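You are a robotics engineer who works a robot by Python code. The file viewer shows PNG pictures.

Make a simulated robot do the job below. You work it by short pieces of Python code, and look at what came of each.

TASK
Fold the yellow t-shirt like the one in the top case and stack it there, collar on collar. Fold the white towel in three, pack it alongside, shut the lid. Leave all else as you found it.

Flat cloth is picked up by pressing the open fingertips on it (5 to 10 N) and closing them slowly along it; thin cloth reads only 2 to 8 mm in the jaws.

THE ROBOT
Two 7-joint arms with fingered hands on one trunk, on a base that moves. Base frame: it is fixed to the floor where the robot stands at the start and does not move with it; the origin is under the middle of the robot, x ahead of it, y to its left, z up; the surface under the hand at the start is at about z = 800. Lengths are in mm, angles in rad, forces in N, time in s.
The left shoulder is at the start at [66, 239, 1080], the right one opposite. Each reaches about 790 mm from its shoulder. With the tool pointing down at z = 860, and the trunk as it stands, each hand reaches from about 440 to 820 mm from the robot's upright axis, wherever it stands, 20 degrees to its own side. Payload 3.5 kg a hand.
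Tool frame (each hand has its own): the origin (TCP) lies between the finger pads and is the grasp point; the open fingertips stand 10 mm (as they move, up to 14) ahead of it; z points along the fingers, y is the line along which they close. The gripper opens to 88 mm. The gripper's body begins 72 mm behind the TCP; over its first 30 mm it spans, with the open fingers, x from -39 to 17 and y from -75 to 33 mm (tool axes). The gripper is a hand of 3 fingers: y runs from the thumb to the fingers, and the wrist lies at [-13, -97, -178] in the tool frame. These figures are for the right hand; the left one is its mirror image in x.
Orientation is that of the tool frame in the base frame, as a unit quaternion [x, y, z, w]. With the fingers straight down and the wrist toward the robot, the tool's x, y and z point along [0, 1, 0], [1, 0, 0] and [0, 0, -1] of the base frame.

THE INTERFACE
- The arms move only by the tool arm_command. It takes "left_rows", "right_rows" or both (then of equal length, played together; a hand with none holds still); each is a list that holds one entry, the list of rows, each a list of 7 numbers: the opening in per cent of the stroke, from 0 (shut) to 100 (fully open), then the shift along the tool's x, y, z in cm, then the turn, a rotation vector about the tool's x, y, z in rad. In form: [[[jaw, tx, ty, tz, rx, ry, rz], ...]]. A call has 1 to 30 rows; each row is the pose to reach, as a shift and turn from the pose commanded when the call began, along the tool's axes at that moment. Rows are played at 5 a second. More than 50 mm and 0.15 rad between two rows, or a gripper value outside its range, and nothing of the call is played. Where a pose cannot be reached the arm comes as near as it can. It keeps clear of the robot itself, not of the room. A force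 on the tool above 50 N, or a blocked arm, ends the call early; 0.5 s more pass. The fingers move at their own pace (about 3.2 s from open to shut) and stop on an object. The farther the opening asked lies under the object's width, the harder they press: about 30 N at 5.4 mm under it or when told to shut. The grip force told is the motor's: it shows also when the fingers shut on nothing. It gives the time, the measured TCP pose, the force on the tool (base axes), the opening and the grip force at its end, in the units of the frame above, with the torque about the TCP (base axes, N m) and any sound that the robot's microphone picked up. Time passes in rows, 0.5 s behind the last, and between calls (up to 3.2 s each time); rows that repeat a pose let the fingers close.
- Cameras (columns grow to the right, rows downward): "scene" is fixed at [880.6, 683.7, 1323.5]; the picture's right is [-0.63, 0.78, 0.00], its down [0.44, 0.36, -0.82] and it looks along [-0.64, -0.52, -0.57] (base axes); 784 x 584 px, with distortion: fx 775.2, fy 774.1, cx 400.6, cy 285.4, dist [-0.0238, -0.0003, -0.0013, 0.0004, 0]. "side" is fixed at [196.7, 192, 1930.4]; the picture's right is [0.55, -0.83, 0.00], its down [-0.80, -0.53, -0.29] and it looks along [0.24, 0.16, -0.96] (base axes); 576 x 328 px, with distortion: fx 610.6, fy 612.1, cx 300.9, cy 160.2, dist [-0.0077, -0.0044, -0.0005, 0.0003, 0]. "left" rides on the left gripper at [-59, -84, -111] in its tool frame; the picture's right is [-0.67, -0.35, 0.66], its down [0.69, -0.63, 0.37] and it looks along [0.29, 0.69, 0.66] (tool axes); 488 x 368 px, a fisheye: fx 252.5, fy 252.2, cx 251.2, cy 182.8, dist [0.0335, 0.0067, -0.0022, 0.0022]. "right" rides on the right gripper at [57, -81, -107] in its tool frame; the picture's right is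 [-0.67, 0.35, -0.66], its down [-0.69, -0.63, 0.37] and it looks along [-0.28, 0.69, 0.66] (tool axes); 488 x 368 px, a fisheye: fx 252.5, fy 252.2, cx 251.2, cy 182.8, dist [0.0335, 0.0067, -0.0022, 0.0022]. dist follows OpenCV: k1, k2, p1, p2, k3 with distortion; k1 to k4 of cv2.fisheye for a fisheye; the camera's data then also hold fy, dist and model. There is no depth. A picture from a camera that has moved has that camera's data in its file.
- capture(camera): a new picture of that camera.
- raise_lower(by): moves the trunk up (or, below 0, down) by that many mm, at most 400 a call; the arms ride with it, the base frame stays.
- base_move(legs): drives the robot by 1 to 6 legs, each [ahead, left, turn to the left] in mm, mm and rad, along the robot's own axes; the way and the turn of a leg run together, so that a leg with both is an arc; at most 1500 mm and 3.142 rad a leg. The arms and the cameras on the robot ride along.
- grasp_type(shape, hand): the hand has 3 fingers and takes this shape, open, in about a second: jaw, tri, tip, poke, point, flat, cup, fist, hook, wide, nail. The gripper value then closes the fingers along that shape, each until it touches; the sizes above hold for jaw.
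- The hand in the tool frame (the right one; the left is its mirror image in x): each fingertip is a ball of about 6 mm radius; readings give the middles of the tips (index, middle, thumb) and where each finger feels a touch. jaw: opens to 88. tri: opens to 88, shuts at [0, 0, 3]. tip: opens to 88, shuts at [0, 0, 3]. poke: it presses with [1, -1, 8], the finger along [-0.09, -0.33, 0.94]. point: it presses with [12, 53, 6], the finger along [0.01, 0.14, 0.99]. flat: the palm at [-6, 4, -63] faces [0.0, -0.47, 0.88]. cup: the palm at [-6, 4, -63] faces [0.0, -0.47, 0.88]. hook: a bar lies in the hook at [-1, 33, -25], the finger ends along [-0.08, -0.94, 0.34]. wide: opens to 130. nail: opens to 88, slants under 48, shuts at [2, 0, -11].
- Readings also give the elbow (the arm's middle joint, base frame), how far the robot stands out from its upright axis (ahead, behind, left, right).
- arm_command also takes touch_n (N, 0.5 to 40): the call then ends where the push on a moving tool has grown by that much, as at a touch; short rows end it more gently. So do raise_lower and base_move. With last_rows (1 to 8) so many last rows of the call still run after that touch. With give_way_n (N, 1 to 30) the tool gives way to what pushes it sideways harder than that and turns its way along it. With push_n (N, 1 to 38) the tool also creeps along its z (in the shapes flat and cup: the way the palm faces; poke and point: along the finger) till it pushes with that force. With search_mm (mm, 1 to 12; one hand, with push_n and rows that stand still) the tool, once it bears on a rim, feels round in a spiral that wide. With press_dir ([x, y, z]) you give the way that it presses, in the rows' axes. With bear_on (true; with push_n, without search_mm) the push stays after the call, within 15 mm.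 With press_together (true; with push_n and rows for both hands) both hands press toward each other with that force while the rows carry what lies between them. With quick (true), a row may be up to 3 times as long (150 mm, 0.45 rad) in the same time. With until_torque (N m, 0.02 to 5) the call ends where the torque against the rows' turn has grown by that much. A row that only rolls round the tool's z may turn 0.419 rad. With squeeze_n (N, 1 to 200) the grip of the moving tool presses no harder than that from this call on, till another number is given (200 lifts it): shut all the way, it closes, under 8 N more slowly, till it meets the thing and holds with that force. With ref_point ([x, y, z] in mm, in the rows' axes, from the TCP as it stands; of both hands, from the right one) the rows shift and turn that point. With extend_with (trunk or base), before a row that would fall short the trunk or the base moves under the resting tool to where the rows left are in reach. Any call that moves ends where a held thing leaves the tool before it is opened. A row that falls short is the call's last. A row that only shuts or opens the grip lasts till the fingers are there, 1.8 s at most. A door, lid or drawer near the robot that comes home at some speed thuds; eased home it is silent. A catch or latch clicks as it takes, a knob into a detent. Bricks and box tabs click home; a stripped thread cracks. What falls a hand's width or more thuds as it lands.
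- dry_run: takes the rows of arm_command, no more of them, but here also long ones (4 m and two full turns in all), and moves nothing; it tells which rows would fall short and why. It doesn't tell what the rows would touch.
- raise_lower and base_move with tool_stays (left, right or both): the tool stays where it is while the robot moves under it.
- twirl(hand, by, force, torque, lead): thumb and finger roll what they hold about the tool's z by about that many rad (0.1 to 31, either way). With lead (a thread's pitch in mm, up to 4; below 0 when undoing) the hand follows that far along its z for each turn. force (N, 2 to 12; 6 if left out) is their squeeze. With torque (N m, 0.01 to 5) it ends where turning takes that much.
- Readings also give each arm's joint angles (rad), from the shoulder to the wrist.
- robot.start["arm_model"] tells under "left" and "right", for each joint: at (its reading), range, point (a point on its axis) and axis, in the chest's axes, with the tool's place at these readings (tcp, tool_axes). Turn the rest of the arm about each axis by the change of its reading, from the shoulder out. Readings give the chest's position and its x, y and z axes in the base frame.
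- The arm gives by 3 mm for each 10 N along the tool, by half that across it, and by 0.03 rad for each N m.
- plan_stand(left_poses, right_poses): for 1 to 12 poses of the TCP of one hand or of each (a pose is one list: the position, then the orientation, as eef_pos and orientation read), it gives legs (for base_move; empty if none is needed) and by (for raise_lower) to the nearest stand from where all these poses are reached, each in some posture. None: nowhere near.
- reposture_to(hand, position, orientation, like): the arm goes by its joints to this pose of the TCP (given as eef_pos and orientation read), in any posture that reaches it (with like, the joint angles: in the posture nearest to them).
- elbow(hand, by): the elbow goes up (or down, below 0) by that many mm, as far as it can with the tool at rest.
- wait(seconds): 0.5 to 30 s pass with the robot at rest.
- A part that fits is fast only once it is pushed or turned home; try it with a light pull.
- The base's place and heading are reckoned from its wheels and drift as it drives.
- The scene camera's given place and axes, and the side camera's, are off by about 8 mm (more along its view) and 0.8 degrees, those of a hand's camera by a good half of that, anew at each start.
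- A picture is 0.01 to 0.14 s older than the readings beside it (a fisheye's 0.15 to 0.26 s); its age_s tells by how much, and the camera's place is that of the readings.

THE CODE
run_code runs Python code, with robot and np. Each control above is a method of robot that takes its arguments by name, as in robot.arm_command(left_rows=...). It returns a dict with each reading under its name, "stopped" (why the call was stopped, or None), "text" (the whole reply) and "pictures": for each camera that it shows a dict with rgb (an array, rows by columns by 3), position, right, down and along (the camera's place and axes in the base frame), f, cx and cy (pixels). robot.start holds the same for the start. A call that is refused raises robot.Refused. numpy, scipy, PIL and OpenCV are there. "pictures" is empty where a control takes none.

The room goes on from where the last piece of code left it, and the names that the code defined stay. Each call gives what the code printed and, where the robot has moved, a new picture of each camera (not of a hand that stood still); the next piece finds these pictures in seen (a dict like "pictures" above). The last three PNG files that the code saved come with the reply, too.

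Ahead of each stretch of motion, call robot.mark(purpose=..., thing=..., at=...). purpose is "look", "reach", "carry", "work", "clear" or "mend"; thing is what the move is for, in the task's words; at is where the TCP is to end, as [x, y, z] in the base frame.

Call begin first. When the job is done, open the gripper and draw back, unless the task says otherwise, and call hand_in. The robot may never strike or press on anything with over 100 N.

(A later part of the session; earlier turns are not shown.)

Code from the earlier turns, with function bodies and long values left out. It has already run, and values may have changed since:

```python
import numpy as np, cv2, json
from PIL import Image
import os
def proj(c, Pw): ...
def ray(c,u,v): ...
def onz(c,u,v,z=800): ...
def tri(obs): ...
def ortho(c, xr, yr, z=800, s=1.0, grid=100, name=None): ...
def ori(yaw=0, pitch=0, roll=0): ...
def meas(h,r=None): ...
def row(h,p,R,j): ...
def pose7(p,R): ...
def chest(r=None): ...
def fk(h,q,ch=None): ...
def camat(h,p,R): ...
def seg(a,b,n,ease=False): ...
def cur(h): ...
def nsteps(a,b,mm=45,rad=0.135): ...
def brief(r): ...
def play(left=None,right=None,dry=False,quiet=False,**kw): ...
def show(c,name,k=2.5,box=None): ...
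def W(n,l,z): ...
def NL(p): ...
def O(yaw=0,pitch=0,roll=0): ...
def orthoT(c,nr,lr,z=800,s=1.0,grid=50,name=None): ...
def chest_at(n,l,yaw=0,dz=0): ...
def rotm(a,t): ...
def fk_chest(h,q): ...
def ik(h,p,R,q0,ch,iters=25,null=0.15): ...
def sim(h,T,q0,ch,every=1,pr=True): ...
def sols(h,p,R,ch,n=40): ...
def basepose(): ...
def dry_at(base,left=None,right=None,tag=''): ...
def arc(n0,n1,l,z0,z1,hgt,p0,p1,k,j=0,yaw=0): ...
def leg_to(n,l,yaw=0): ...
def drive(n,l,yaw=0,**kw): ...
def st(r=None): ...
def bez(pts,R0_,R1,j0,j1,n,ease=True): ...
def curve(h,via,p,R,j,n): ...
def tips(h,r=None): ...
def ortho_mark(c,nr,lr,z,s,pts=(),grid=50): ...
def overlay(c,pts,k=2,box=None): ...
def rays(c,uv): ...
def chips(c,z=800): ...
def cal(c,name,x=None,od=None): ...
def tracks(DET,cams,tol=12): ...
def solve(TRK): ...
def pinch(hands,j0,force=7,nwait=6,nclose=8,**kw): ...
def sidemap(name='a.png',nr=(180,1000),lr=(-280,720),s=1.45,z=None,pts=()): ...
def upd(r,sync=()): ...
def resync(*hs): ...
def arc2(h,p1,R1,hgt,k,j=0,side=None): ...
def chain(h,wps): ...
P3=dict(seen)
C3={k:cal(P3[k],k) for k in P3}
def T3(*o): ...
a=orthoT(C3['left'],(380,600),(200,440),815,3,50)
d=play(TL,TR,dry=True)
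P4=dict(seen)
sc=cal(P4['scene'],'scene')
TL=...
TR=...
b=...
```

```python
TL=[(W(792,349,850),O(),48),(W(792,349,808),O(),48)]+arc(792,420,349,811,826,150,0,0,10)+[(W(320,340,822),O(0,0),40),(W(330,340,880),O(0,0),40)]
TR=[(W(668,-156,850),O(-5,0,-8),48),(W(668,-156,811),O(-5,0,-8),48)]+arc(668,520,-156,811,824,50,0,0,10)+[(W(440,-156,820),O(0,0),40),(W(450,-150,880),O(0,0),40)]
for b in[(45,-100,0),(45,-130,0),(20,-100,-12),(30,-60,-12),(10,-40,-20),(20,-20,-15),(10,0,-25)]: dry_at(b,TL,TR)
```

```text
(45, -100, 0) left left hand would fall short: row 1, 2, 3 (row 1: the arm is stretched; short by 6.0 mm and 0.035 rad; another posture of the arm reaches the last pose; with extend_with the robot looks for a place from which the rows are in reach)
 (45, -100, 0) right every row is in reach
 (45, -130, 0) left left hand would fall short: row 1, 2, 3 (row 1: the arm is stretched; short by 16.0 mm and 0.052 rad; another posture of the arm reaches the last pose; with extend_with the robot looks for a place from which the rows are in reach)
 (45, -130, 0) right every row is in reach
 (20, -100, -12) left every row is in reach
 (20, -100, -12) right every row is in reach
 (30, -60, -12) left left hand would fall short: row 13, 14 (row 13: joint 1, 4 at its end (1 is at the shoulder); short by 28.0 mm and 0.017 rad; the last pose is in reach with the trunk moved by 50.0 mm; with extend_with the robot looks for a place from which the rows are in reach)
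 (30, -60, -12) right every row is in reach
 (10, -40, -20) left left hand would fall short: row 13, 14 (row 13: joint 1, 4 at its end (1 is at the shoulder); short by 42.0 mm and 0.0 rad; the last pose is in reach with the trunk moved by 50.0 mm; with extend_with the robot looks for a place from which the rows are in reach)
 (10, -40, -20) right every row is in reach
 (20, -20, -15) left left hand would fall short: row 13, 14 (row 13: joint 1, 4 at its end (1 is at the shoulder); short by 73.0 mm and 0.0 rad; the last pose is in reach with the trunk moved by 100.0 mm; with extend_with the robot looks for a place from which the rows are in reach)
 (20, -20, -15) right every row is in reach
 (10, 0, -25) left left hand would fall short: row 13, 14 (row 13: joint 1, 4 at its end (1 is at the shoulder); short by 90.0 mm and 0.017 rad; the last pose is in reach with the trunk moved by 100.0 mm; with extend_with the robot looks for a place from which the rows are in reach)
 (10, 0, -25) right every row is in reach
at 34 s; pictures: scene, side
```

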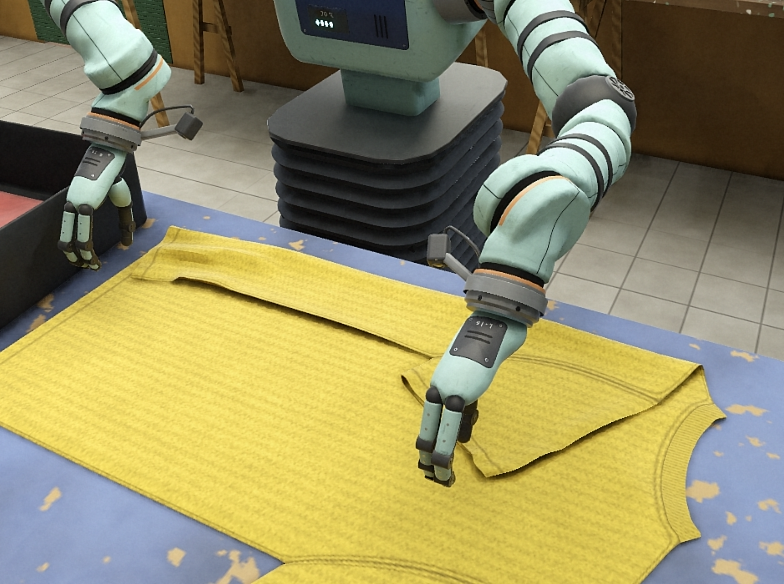

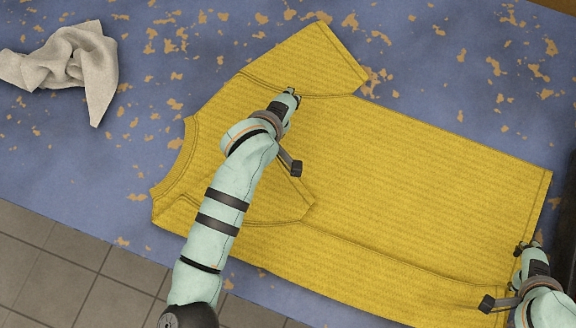

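```python
robot.mark(purpose='reach',thing='yellow t-shirt: far sleeve and hem corner',at=W(790,349,835).tolist())
r=drive(20,-100,-12,tool_stays='both'); st()
if not r['stopped']:
    TL=curve('left',[W(770,346,870)],W(792,349,834),O(),48,7)
    TR=curve('right',[W(650,-150,865)],W(667,-155,834),O(-5,0,-8),48,7)
    d=play(TL,TR,dry=True)
    if 'short' not in d['text']:
        r=play(TL,TR,quiet=True); st()
        cl=cal(robot.capture(camera='left')['pictures']['left'],'left'); cr=cal(robot.capture(camera='right')['pictures']['right'],'right')
        a=ortho_mark(cl,(680,900),(200,440),805,3,tips('left')); b=ortho_mark(cr,(560,780),(-260,-40),805,3,tips('right'))
        Image.fromarray(np.hstack([a,b])).save('b.png'); print(NL(tips('right')[0]),NL(tips('right')[1]),NL(tips('right')[2]))
```

```text
base [ 22. -97.   0.] -11.6 stopped None
t 38.1 stopped None
  left NL [591.4 323.  860.5] cmd [592. 322. 860.] F [0.5, -0.4, -1.8] open 40.2 grip 0.0 q [-0.29, 1.53, 0.34, 1.88, 1.3, -0.85, 0.87] elb [ 198.  422. 1071.]
  right NL [ 480.8 -148.3  860.1] cmd [ 480. -150.  860.] F [-0.8, 0.4, -1.3] open 41.6 grip 0.2 q [2.04, 0.58, -1.76, 2.01, -2.56, 1.39, -1.65] elb [ 354. -416. 1174.]
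every row is in reach
left fingertips at the last pose, as now bent (base frame): [[728.0, 510.0, 831.0], [725.0, 525.0, 831.0], [673.0, 504.0, 831.0]]
right fingertips at the last pose, as now bent (base frame): [[712.0, 0.0, 829.0], [714.0, -14.0, 831.0], [658.0, -12.0, 830.0]]
t 40.4 stopped None
  left NL [793.  349.8 833.7] cmd [792. 349. 834.] F [1.0, 0.5, -0.9] open 40.2 grip 0.0 q [1.2, 1.02, -0.41, 0.43, 1.48, -1.11, -0.0] elb [ 420.  267. 1031.]
  right NL [ 668.7 -152.6  832.5] cmd [ 667. -155.  834.] F [-1.3, 0.3, -0.7] open 41.6 grip 0.1 q [1.92, 0.21, -1.78, 0.97, -2.22, 1.19, -2.24] elb [ 373. -323. 1107.]
[ 696.21502417 -150.17443869  829.28633361] [ 694.4467782  -165.15544286  831.2491938 ] [ 641.10883011 -150.63165362  829.37760622]
at 40 s; pictures: scene, right, left, side, b.png
```

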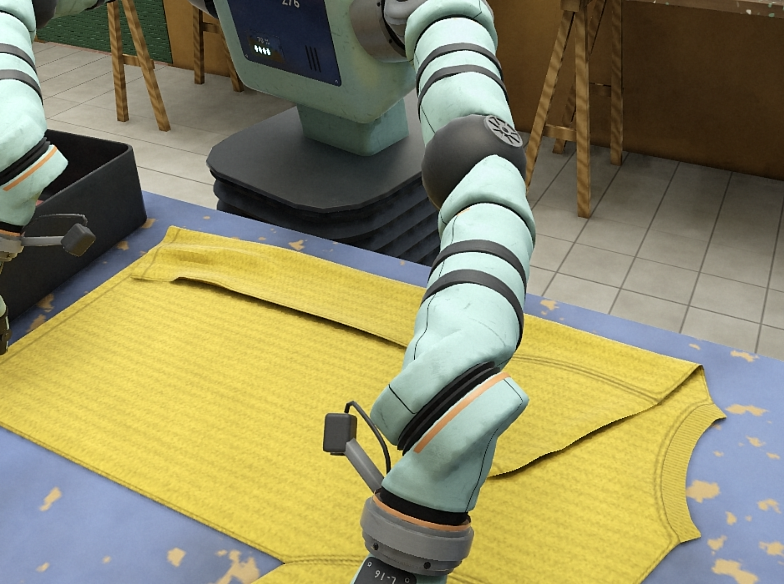

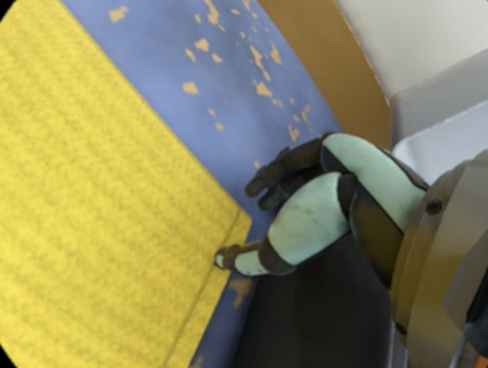

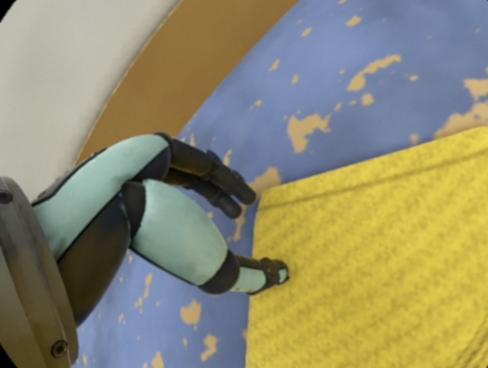

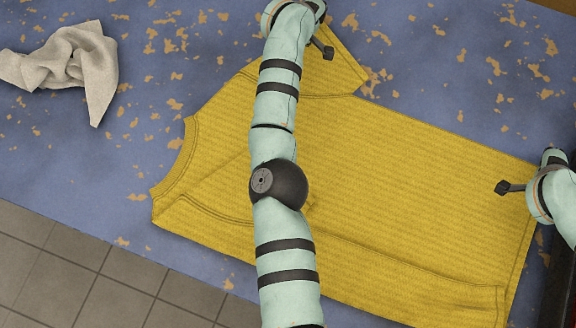

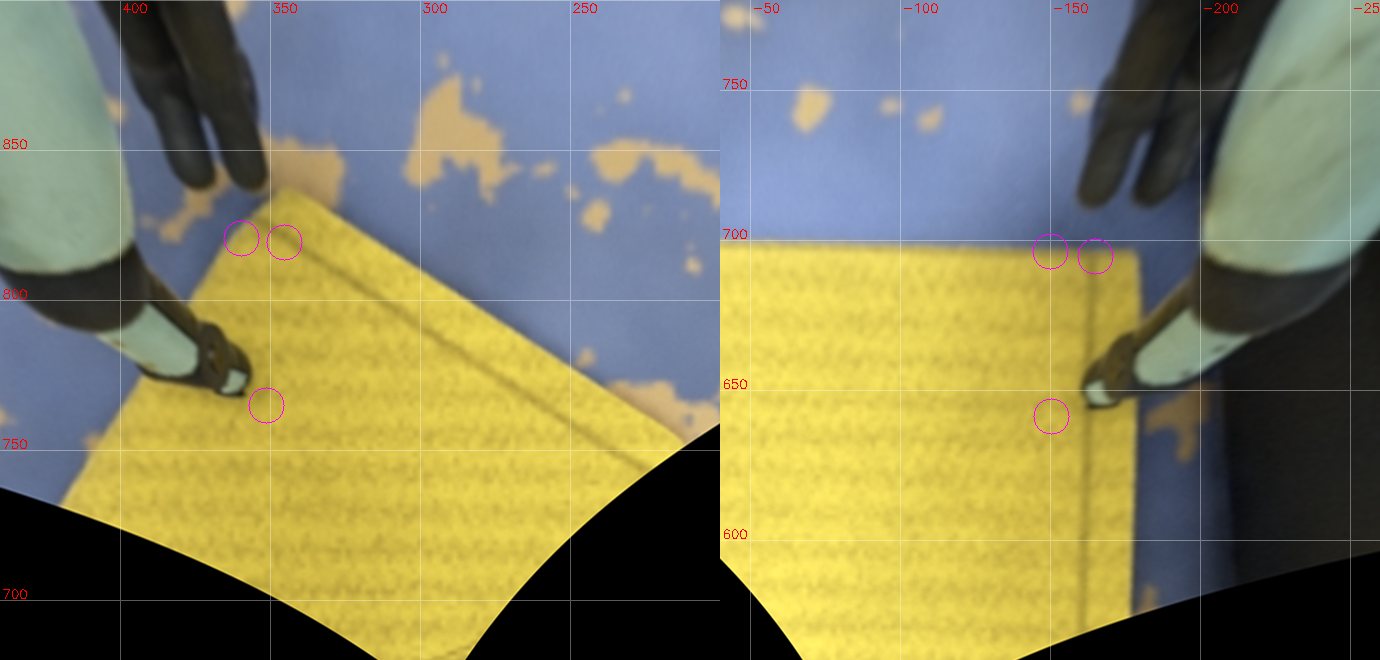

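```python
TL=curve('left',[],W(790,343,815),O(),48,3); TR=curve('right',[],W(663,-156,817),O(-5,0,-7),48,3)
r=play(TL,TR,quiet=True); st()
r=pinch(['left','right'],48,nwait=4); print(r['left_fingertips'],r['right_fingertips'])
sidemap(nr=(250,900))
```

```text
t 42.0 stopped None
  left NL [790.1 344.  814.3] cmd [790. 343. 815.] F [0.8, -0.2, -2.1] open 40.2 grip 0.0 q [1.14, 1.01, -0.41, 0.48, 1.47, -1.08, 0.02] elb [ 415.  271. 1017.]
  right NL [ 664.9 -153.3  815. ] cmd [ 663. -156.  817.] F [-0.8, 0.4, -0.2] open 41.6 grip 0.1 q [1.89, 0.22, -1.79, 1.0, -2.25, 1.15, -2.19] elb [ 373. -327. 1098.]
t 46.7 stopped None
  left NL [789.1 343.6 810.2] cmd [789.1 343.6 810.2] F [-0.2, 1.1, 8.1] open 6.2 grip 29.9 q [1.16, 0.99, -0.41, 0.43, 1.47, -1.05, -0.02] elb [ 417.  265. 1017.]
  right NL [ 664.2 -153.9  810.9] cmd [ 664.2 -153.9  810.9] F [-1.1, -1.4, 7.3] open 5.6 grip 29.4 q [1.88, 0.2, -1.79, 0.97, -2.25, 1.14, -2.19] elb [ 374. -325. 1093.]
   left_mean force [1.1, 0.39, 5.93]
   right_mean force [-0.84, 0.04, 6.18]
[[-5.1, 9.3, 2.0], [9.4, 6.3, 1.8], [-0.7, -2.7, 0.1]] [[4.6, 6.6, 2.3], [-6.8, 8.9, 2.7], [-1.8, -1.7, -0.1]]
at 47 s; pictures: scene, right, left, side, a.png
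```

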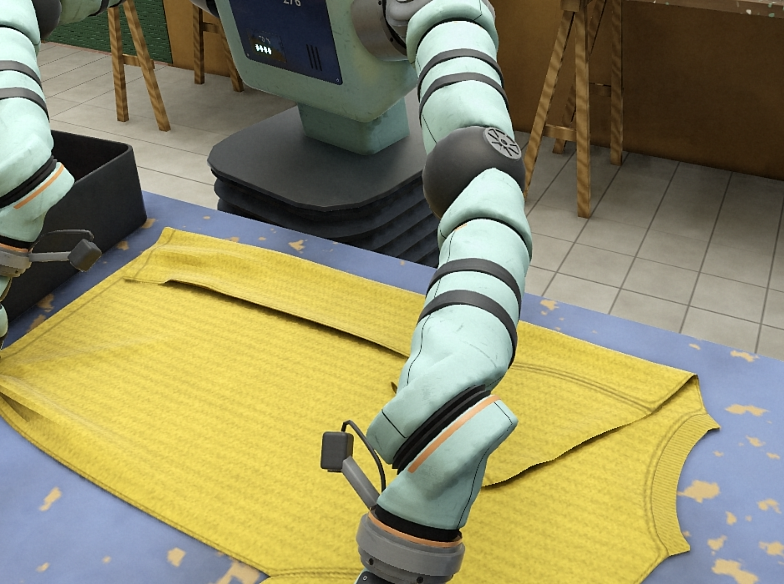

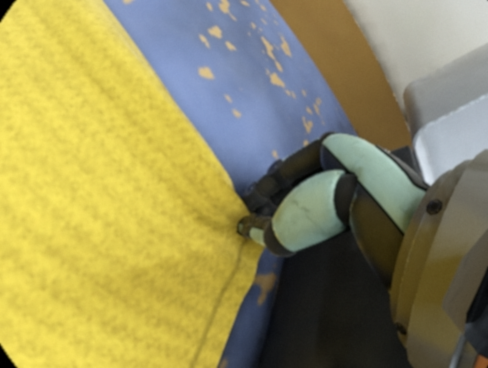

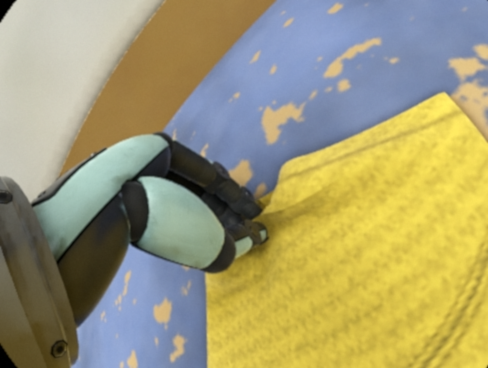

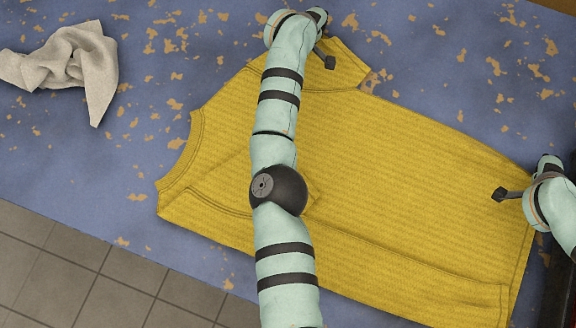

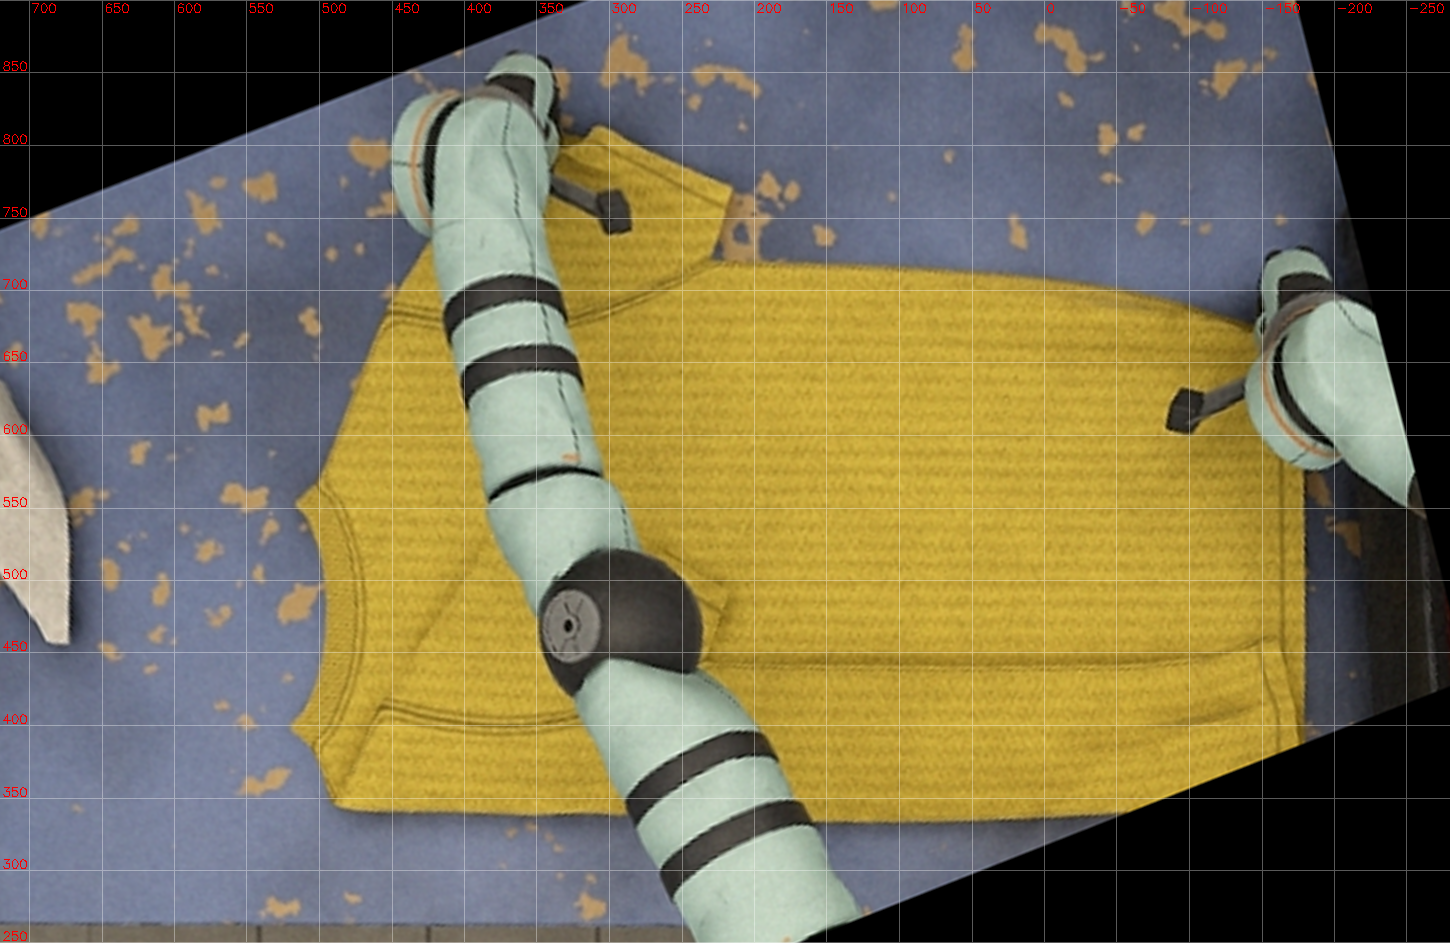

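```python
TL=arc2('left',W(441,344,830),O(0,5),145,19); TR=arc2('right',W(528,-154,825),O(-5,3,-4),58,19)
d=play(TL,TR,dry=True)
if 'short' not in d['text']:
    robot.mark(purpose='work',thing='yellow t-shirt: fold the far side in',at=W(441,344,827).tolist())
    r=play(TL,TR,quiet=True); st(); sidemap(nr=(250,800))
```

```text
every row is in reach
left fingertips at the last pose, as now bent (base frame): [[369.0, 428.0, 826.0], [363.0, 441.0, 825.0], [358.0, 429.0, 827.0]]
right fingertips at the last pose, as now bent (base frame): [[555.0, -33.0, 821.0], [559.0, -45.0, 820.0], [547.0, -41.0, 823.0]]
t 51.8 stopped None
  left NL [442.3 344.6 827.1] cmd [441. 344. 830.] F [0.8, -0.2, 0.1] open 0.8 grip 30.1 q [-0.5, 0.85, 0.76, 2.22, 1.39, -1.3, 0.56] elb [ 48. 380. 940.]
  right NL [ 528.  -153.9  822.2] cmd [ 528. -154.  825.] F [-0.1, -0.5, 0.5] open 5.2 grip 29.8 q [2.03, 0.44, -1.88, 1.78, -2.57, 1.36, -1.6] elb [ 365. -379. 1157.]
at 52 s; pictures: scene, right, left, side, a.png
```

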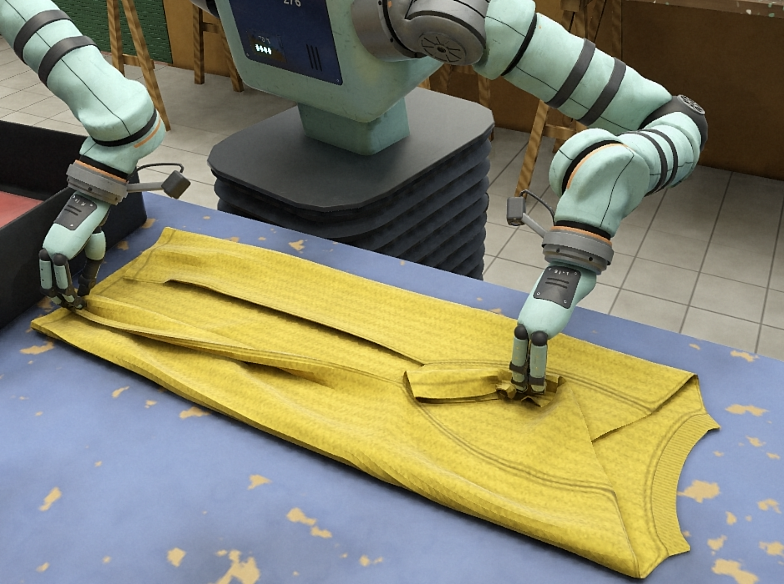

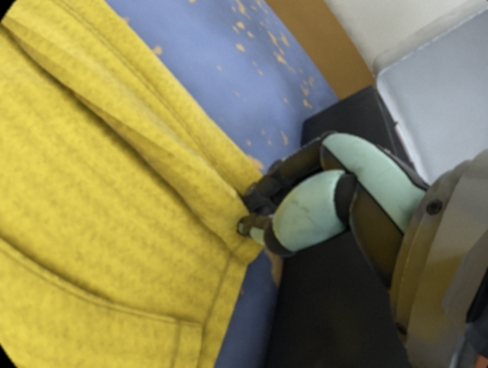

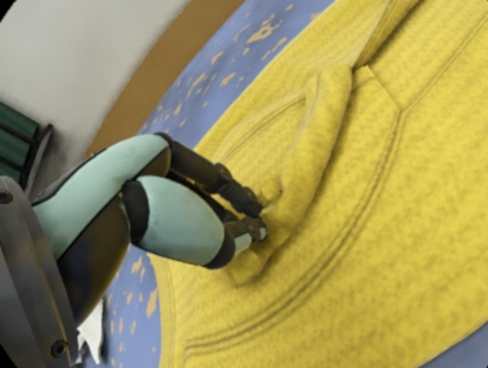

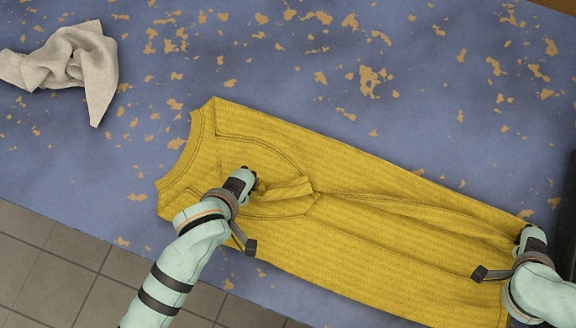

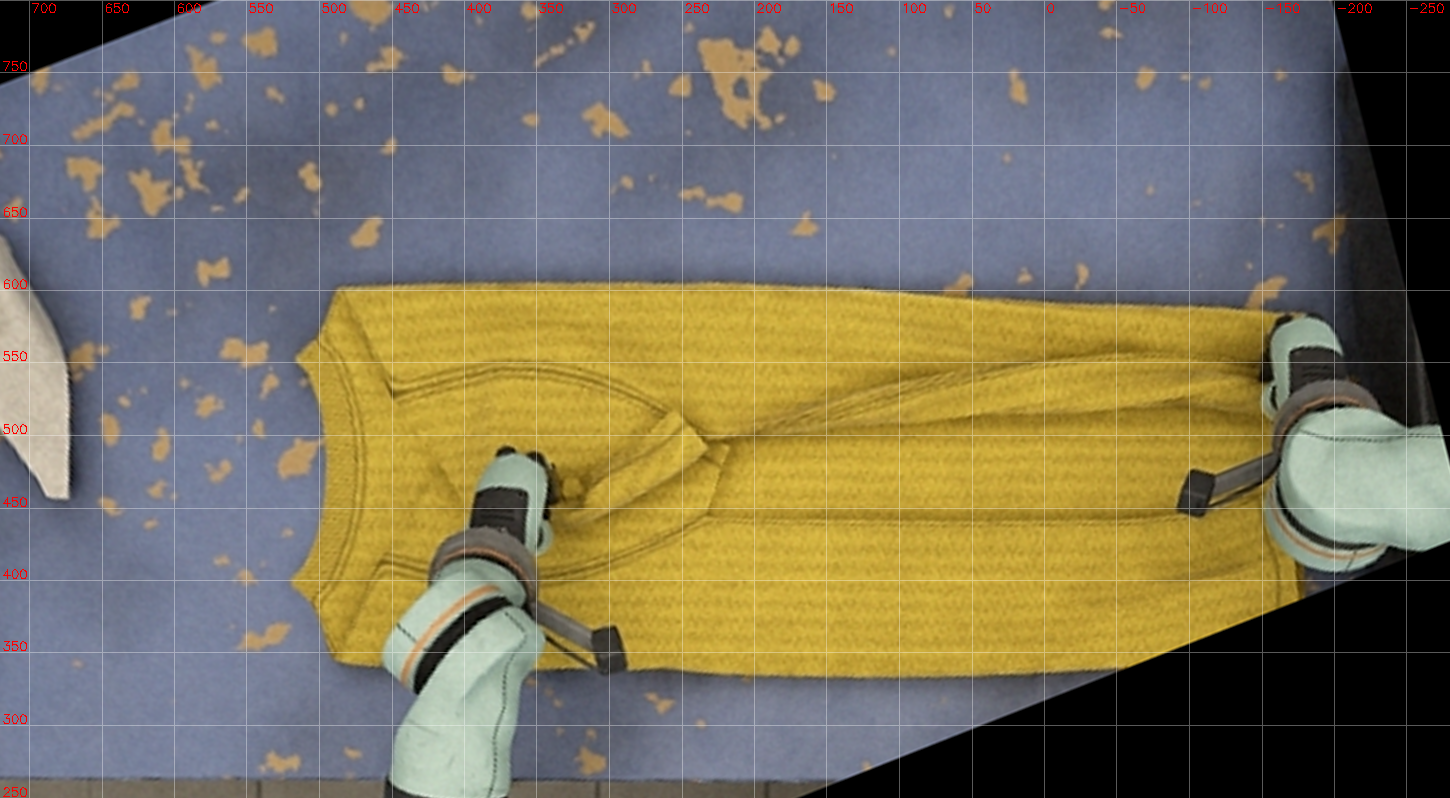

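```python
resync()
TL=chain('left',[(W(446,344,832),O(0,-5),54,7),(W(436,342,828),O(0,-10),54,1),(W(343,335,828),O(0,-10),54,6),(W(345,335,875),O(0,-8),54,2)])
TR=chain('right',[(W(531,-153,827),O(-5,-5,-2),54,7),(W(522,-152,824.5),O(-3,-10,0),54,1),(W(443,-152,824.5),O(-3,-10,0),54,6),(W(443,-145,875),O(-3,-8,0),54,2)])
d=play(TL,TR,dry=True)
if 'short' not in d['text']:
    robot.mark(purpose='work',thing='yellow t-shirt: let go and smooth the far side',at=W(345,335,875).tolist())
    r=play(TL,TR,quiet=True); st(); sidemap(nr=(250,800))
```

```text
every row is in reach
left fingertips at the last pose, as now bent (base frame): [[276.0, 397.0, 870.0], [266.0, 411.0, 874.0], [266.0, 399.0, 876.0]]
right fingertips at the last pose, as now bent (base frame): [[470.0, -42.0, 873.0], [473.0, -53.0, 871.0], [462.0, -50.0, 876.0]]
t 55.6 stopped None
  left NL [345.6 335.3 875.3] cmd [345. 335. 875.] F [-0.3, -0.2, -1.5] open 46.0 grip 0.0 q [-0.83, 0.89, 1.08, 2.41, 1.78, -1.53, 0.7] elb [  -5.  387. 1017.]
  right NL [ 443.9 -144.7  875.4] cmd [ 443. -145.  875.] F [-0.9, 0.2, -1.5] open 46.2 grip 0.0 q [2.11, 0.59, -1.73, 2.05, -2.33, 1.41, -1.66] elb [ 349. -411. 1195.]
at 56 s; pictures: scene, right, left, side, a.png
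```

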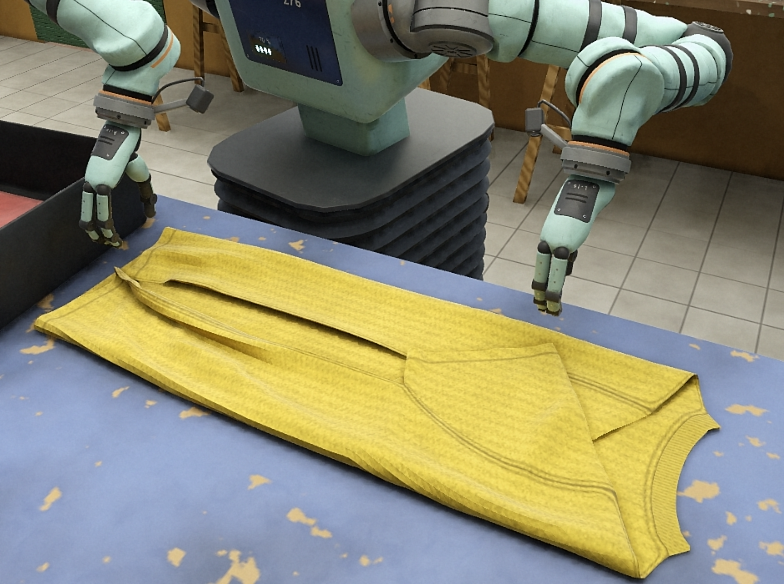

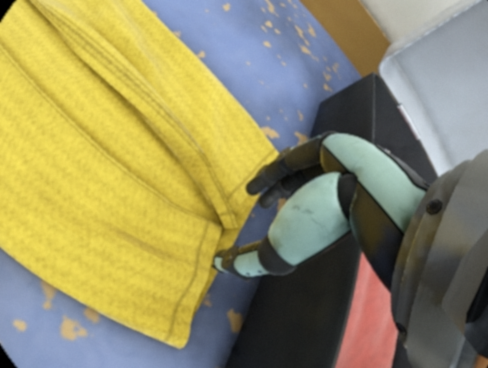

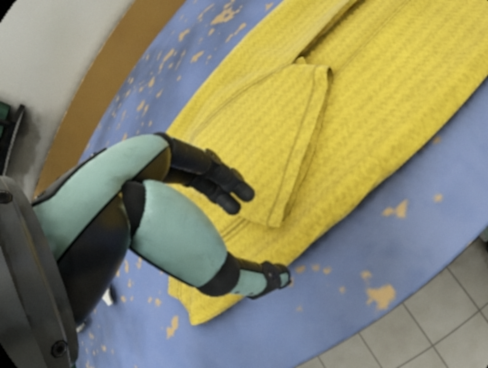

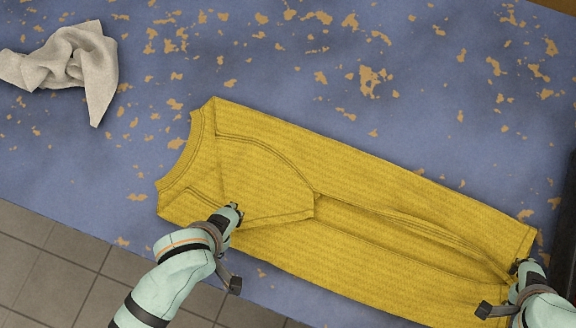

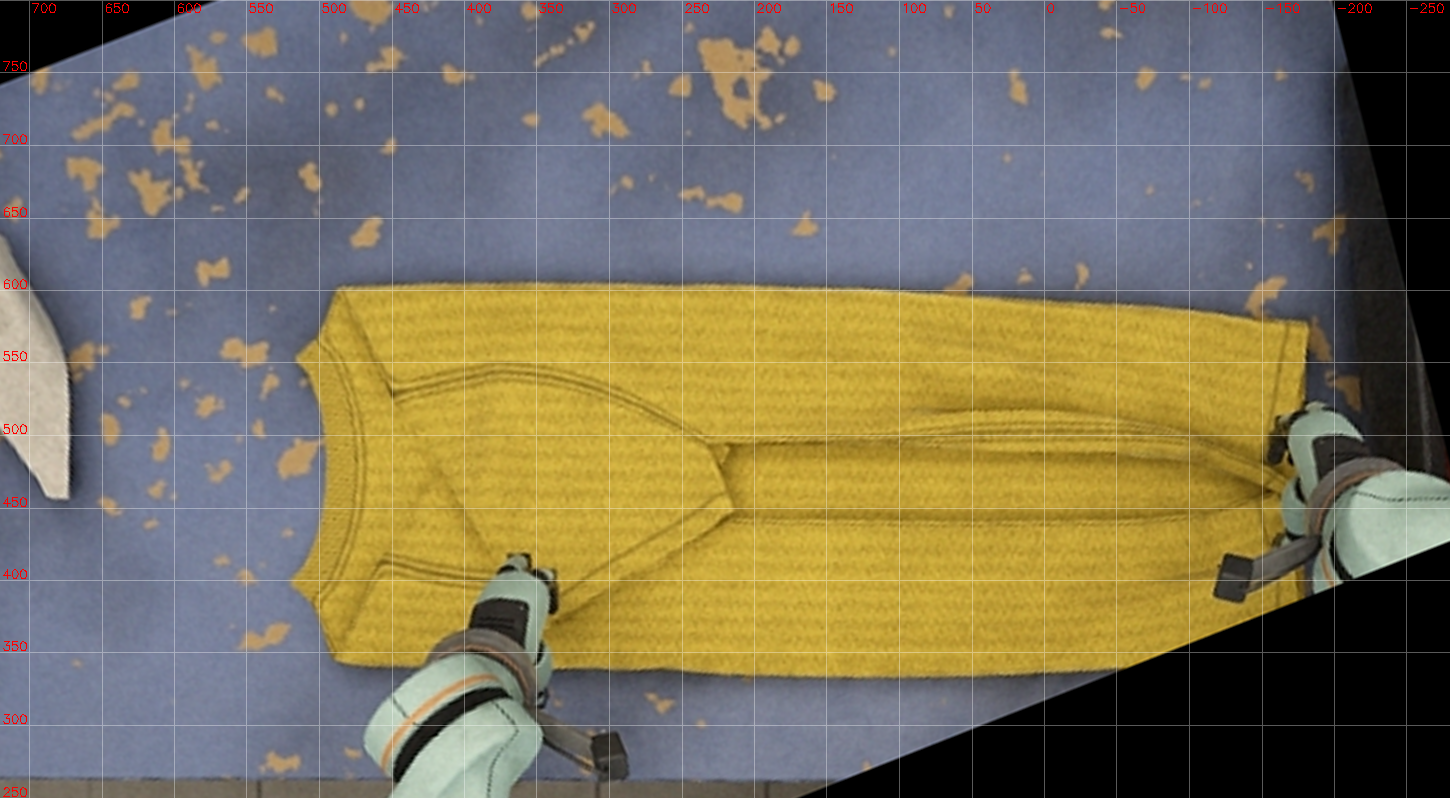

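```python
P5=dict(seen)
fs=sorted(os.listdir('pics')); print(len(fs),fs[:12],fs[-12:])
im=Image.open('pics/'+[f for f in fs if 'left' in f][0]); print(im.info)
print([f for f in fs if 'left' in f or 'right' in f])
orthoT(cal(P5['right'],'right'),(300,640),(-260,100),812,3,50,'a.png')
orthoT(cal(P5['scene'],'scene'),(280,650),(-260,560),812,1.8,50,'b.png')
```

```text
186 ['000_left.json', '000_left.png', '000_right.json', '000_right.png', '000_scene.json', '000_scene.png', '000_side.json', '000_side.png', '001_left.json', '001_left.png', '001_right.json', '001_right.png'] ['118_side.json', '118_side.png', '121_side.json', '121_side.png', '122_left.json', '122_left.png', '122_right.json', '122_right.png', '122_scene.json', '122_scene.png', '122_side.json', '122_side.png']
Traceback (most recent call last):
  File "code27", line 4, in <module>
    im=Image.open('pics/'+[f for f in fs if 'left' in f][0]); print(im.info)
PIL.UnidentifiedImageError: cannot identify image file 'pics/000_left.json'
at 56 s; pictures: none, as the robot has not moved
```

```python
print(open('pics/000_left.json').read())
for f in fs:
    if f.endswith('left.json') or f.endswith('right.json'):
        j=json.load(open('pics/'+f)); print(f,NL(j['position']).round(0))
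orthoT(cal(P5['right'],'right'),(300,640),(-260,100),812,3,50,'a.png')
orthoT(cal(P5['scene'],'scene'),(280,650),(-260,560),812,1.8,50,'b.png')
```

```text
{"position": [259.1, 384.0, 1088.8], "right": [-0.3491, -0.6706, -0.6545], "down": [-0.6294, 0.6853, -0.3664], "along": [0.6943, 0.284, -0.6613], "f": 252.5, "cx": 251.2, "cy": 182.8, "fy": 252.2, "dist": [0.0335, 0.0067, -0.0022, 0.0022], "model": "fisheye", "age_s": 0.26}
000_left.json [ 334.  321. 1089.]
000_right.json [ 338.   46. 1132.]
001_left.json [ 334.  321. 1089.]
001_right.json [ 338.   46. 1132.]
012_left.json [ 334.  321. 1089.]
012_right.json [ 338.   46. 1132.]
018_left.json [ 334.  321. 1089.]
018_right.json [ 338.   46. 1132.]
021_left.json [ 335.  320. 1089.]
021_right.json [ 445. -338. 1211.]
022_right.json [ 445. -338. 1211.]
023_right.json [ 445. -338. 1211.]
024_right.json [ 445. -338. 1211.]
025_right.json [ 445. -338. 1211.]
035_left.json [ 335.  320. 1089.]
035_right.json [ 445. -338. 1211.]
040_left.json [ 335.  320. 1089.]
040_right.json [ 445. -338. 1211.]
053_left.json [ 335.  320. 1089.]
053_right.json [ 445. -338. 1211.]
057_left.json [237. 292. 954.]
057_right.json [366. -98. 952.]
060_left.json [226. 300. 920.]
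060_right.json [354. -93. 917.]
064_left.json [ 50. 298. 928.]
064_right.json [175. -95. 926.]
068_left.json [446. 298. 951.]
068_right.json [347. -95. 956.]
072_left.json [466. 275. 991.]
072_right.json [406. -88. 998.]
076_left.json [492. 263. 957.]
076_right.json [399. -92. 968.]
089_left.json [492. 263. 957.]
089_right.json [399. -92. 968.]
104_left.json [492. 263. 957.]
104_right.json [399. -92. 968.]
108_left.json [708. 291. 943.]
109_right.json [595. -74. 932.]
110_left.json [708. 291. 943.]
110_right.json [595. -74. 932.]
114_left.json [703. 285. 919.]
114_right.json [590. -78. 911.]
118_left.json [349. 286. 930.]
118_right.json [449. -81. 921.]
122_left.json [278. 276. 996.]
122_right.json [383. -83. 993.]
at 56 s; pictures: a.png, b.png
```

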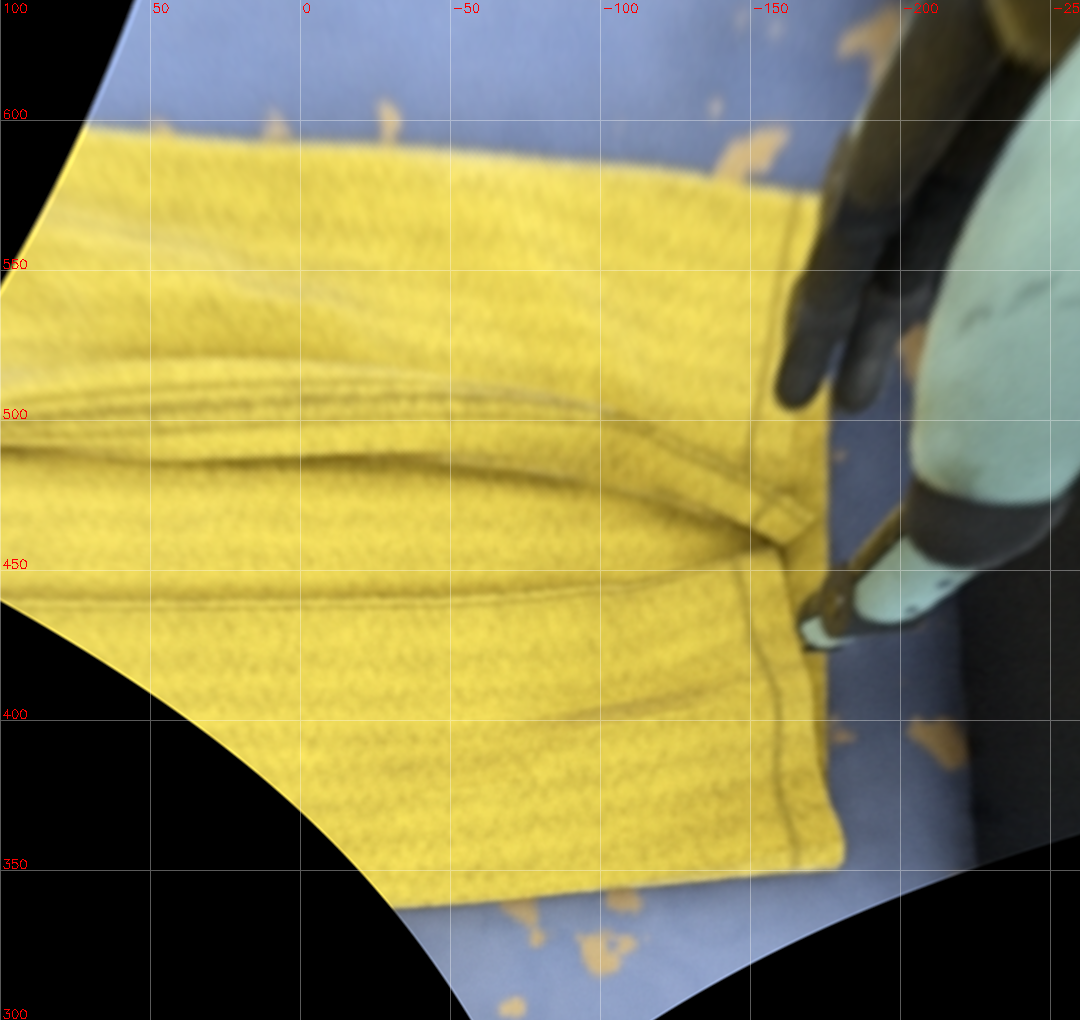

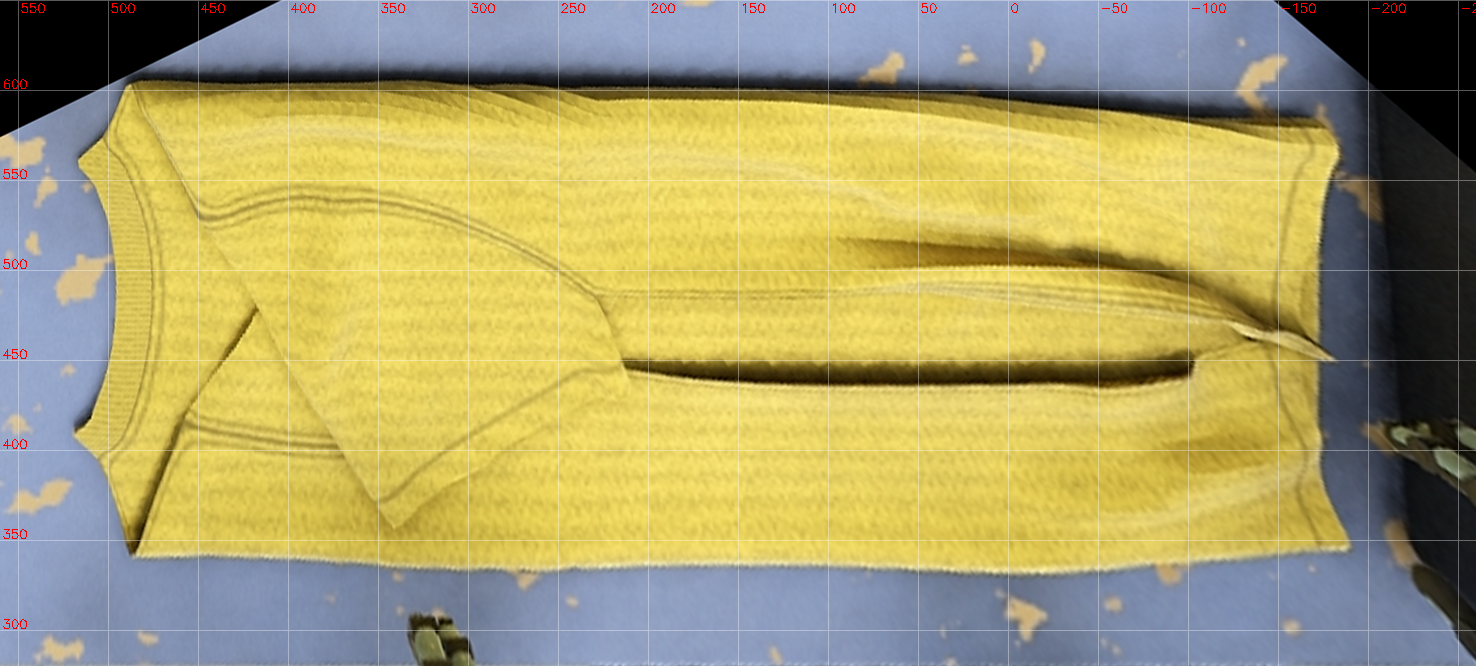

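```python
def load(tag,name):
    j=json.load(open(f'pics/{tag}_{name}.json')); c={k:(np.array(v) if isinstance(v,list) else v) for k,v in j.items()}
    c['rgb']=np.array(Image.open(f'pics/{tag}_{name}.png').convert('RGB')); return cal(c,name)
cl=load('064','left'); cr=load('064','right')
print('left trestle feet',[NL(onz(cl,u,v,0)).round(0) for u,v in[(302,287),(262,315),(436,8)]])
print('right trestle feet',[NL(onz(cr,u,v,0)).round(0) for u,v in[(216,330),(254,352)]])
cr2=load('068','right')
for z in(200,300): print('base corner',z,[NL(onz(cr,u,v,z)).round(0) for u,v in[(0,272),(50,305),(97,350)]],[NL(onz(cr2,u,v,z)).round(0) for u,v in[(30,228),(130,312)]])
show(cr,'a.png',2.5); show(cl,'b.png',2.5); show(cr2,'c.png',2.5)
```

```text
left trestle feet [array([373., 731.,   0.]), array([370., 970.,  -0.]), array([ 937., -728.,    0.])]
right trestle feet [array([ 372., -684.,    0.]), array([ 371., -924.,   -0.])]
base corner 200 [array([ 88.,  46., 200.]), array([ 111., -102.,  200.]), array([  88., -265.,  200.])] [array([-18.,  87., 200.]), array([ -15., -313.,  200.])]
base corner 300 [array([ 98.,  27., 300.]), array([ 118., -100.,  300.]), array([  98., -242.,  300.])] [array([ 28.,  64., 300.]), array([  31., -285.,  300.])]
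at 56 s; pictures: a.png, b.png, c.png
```

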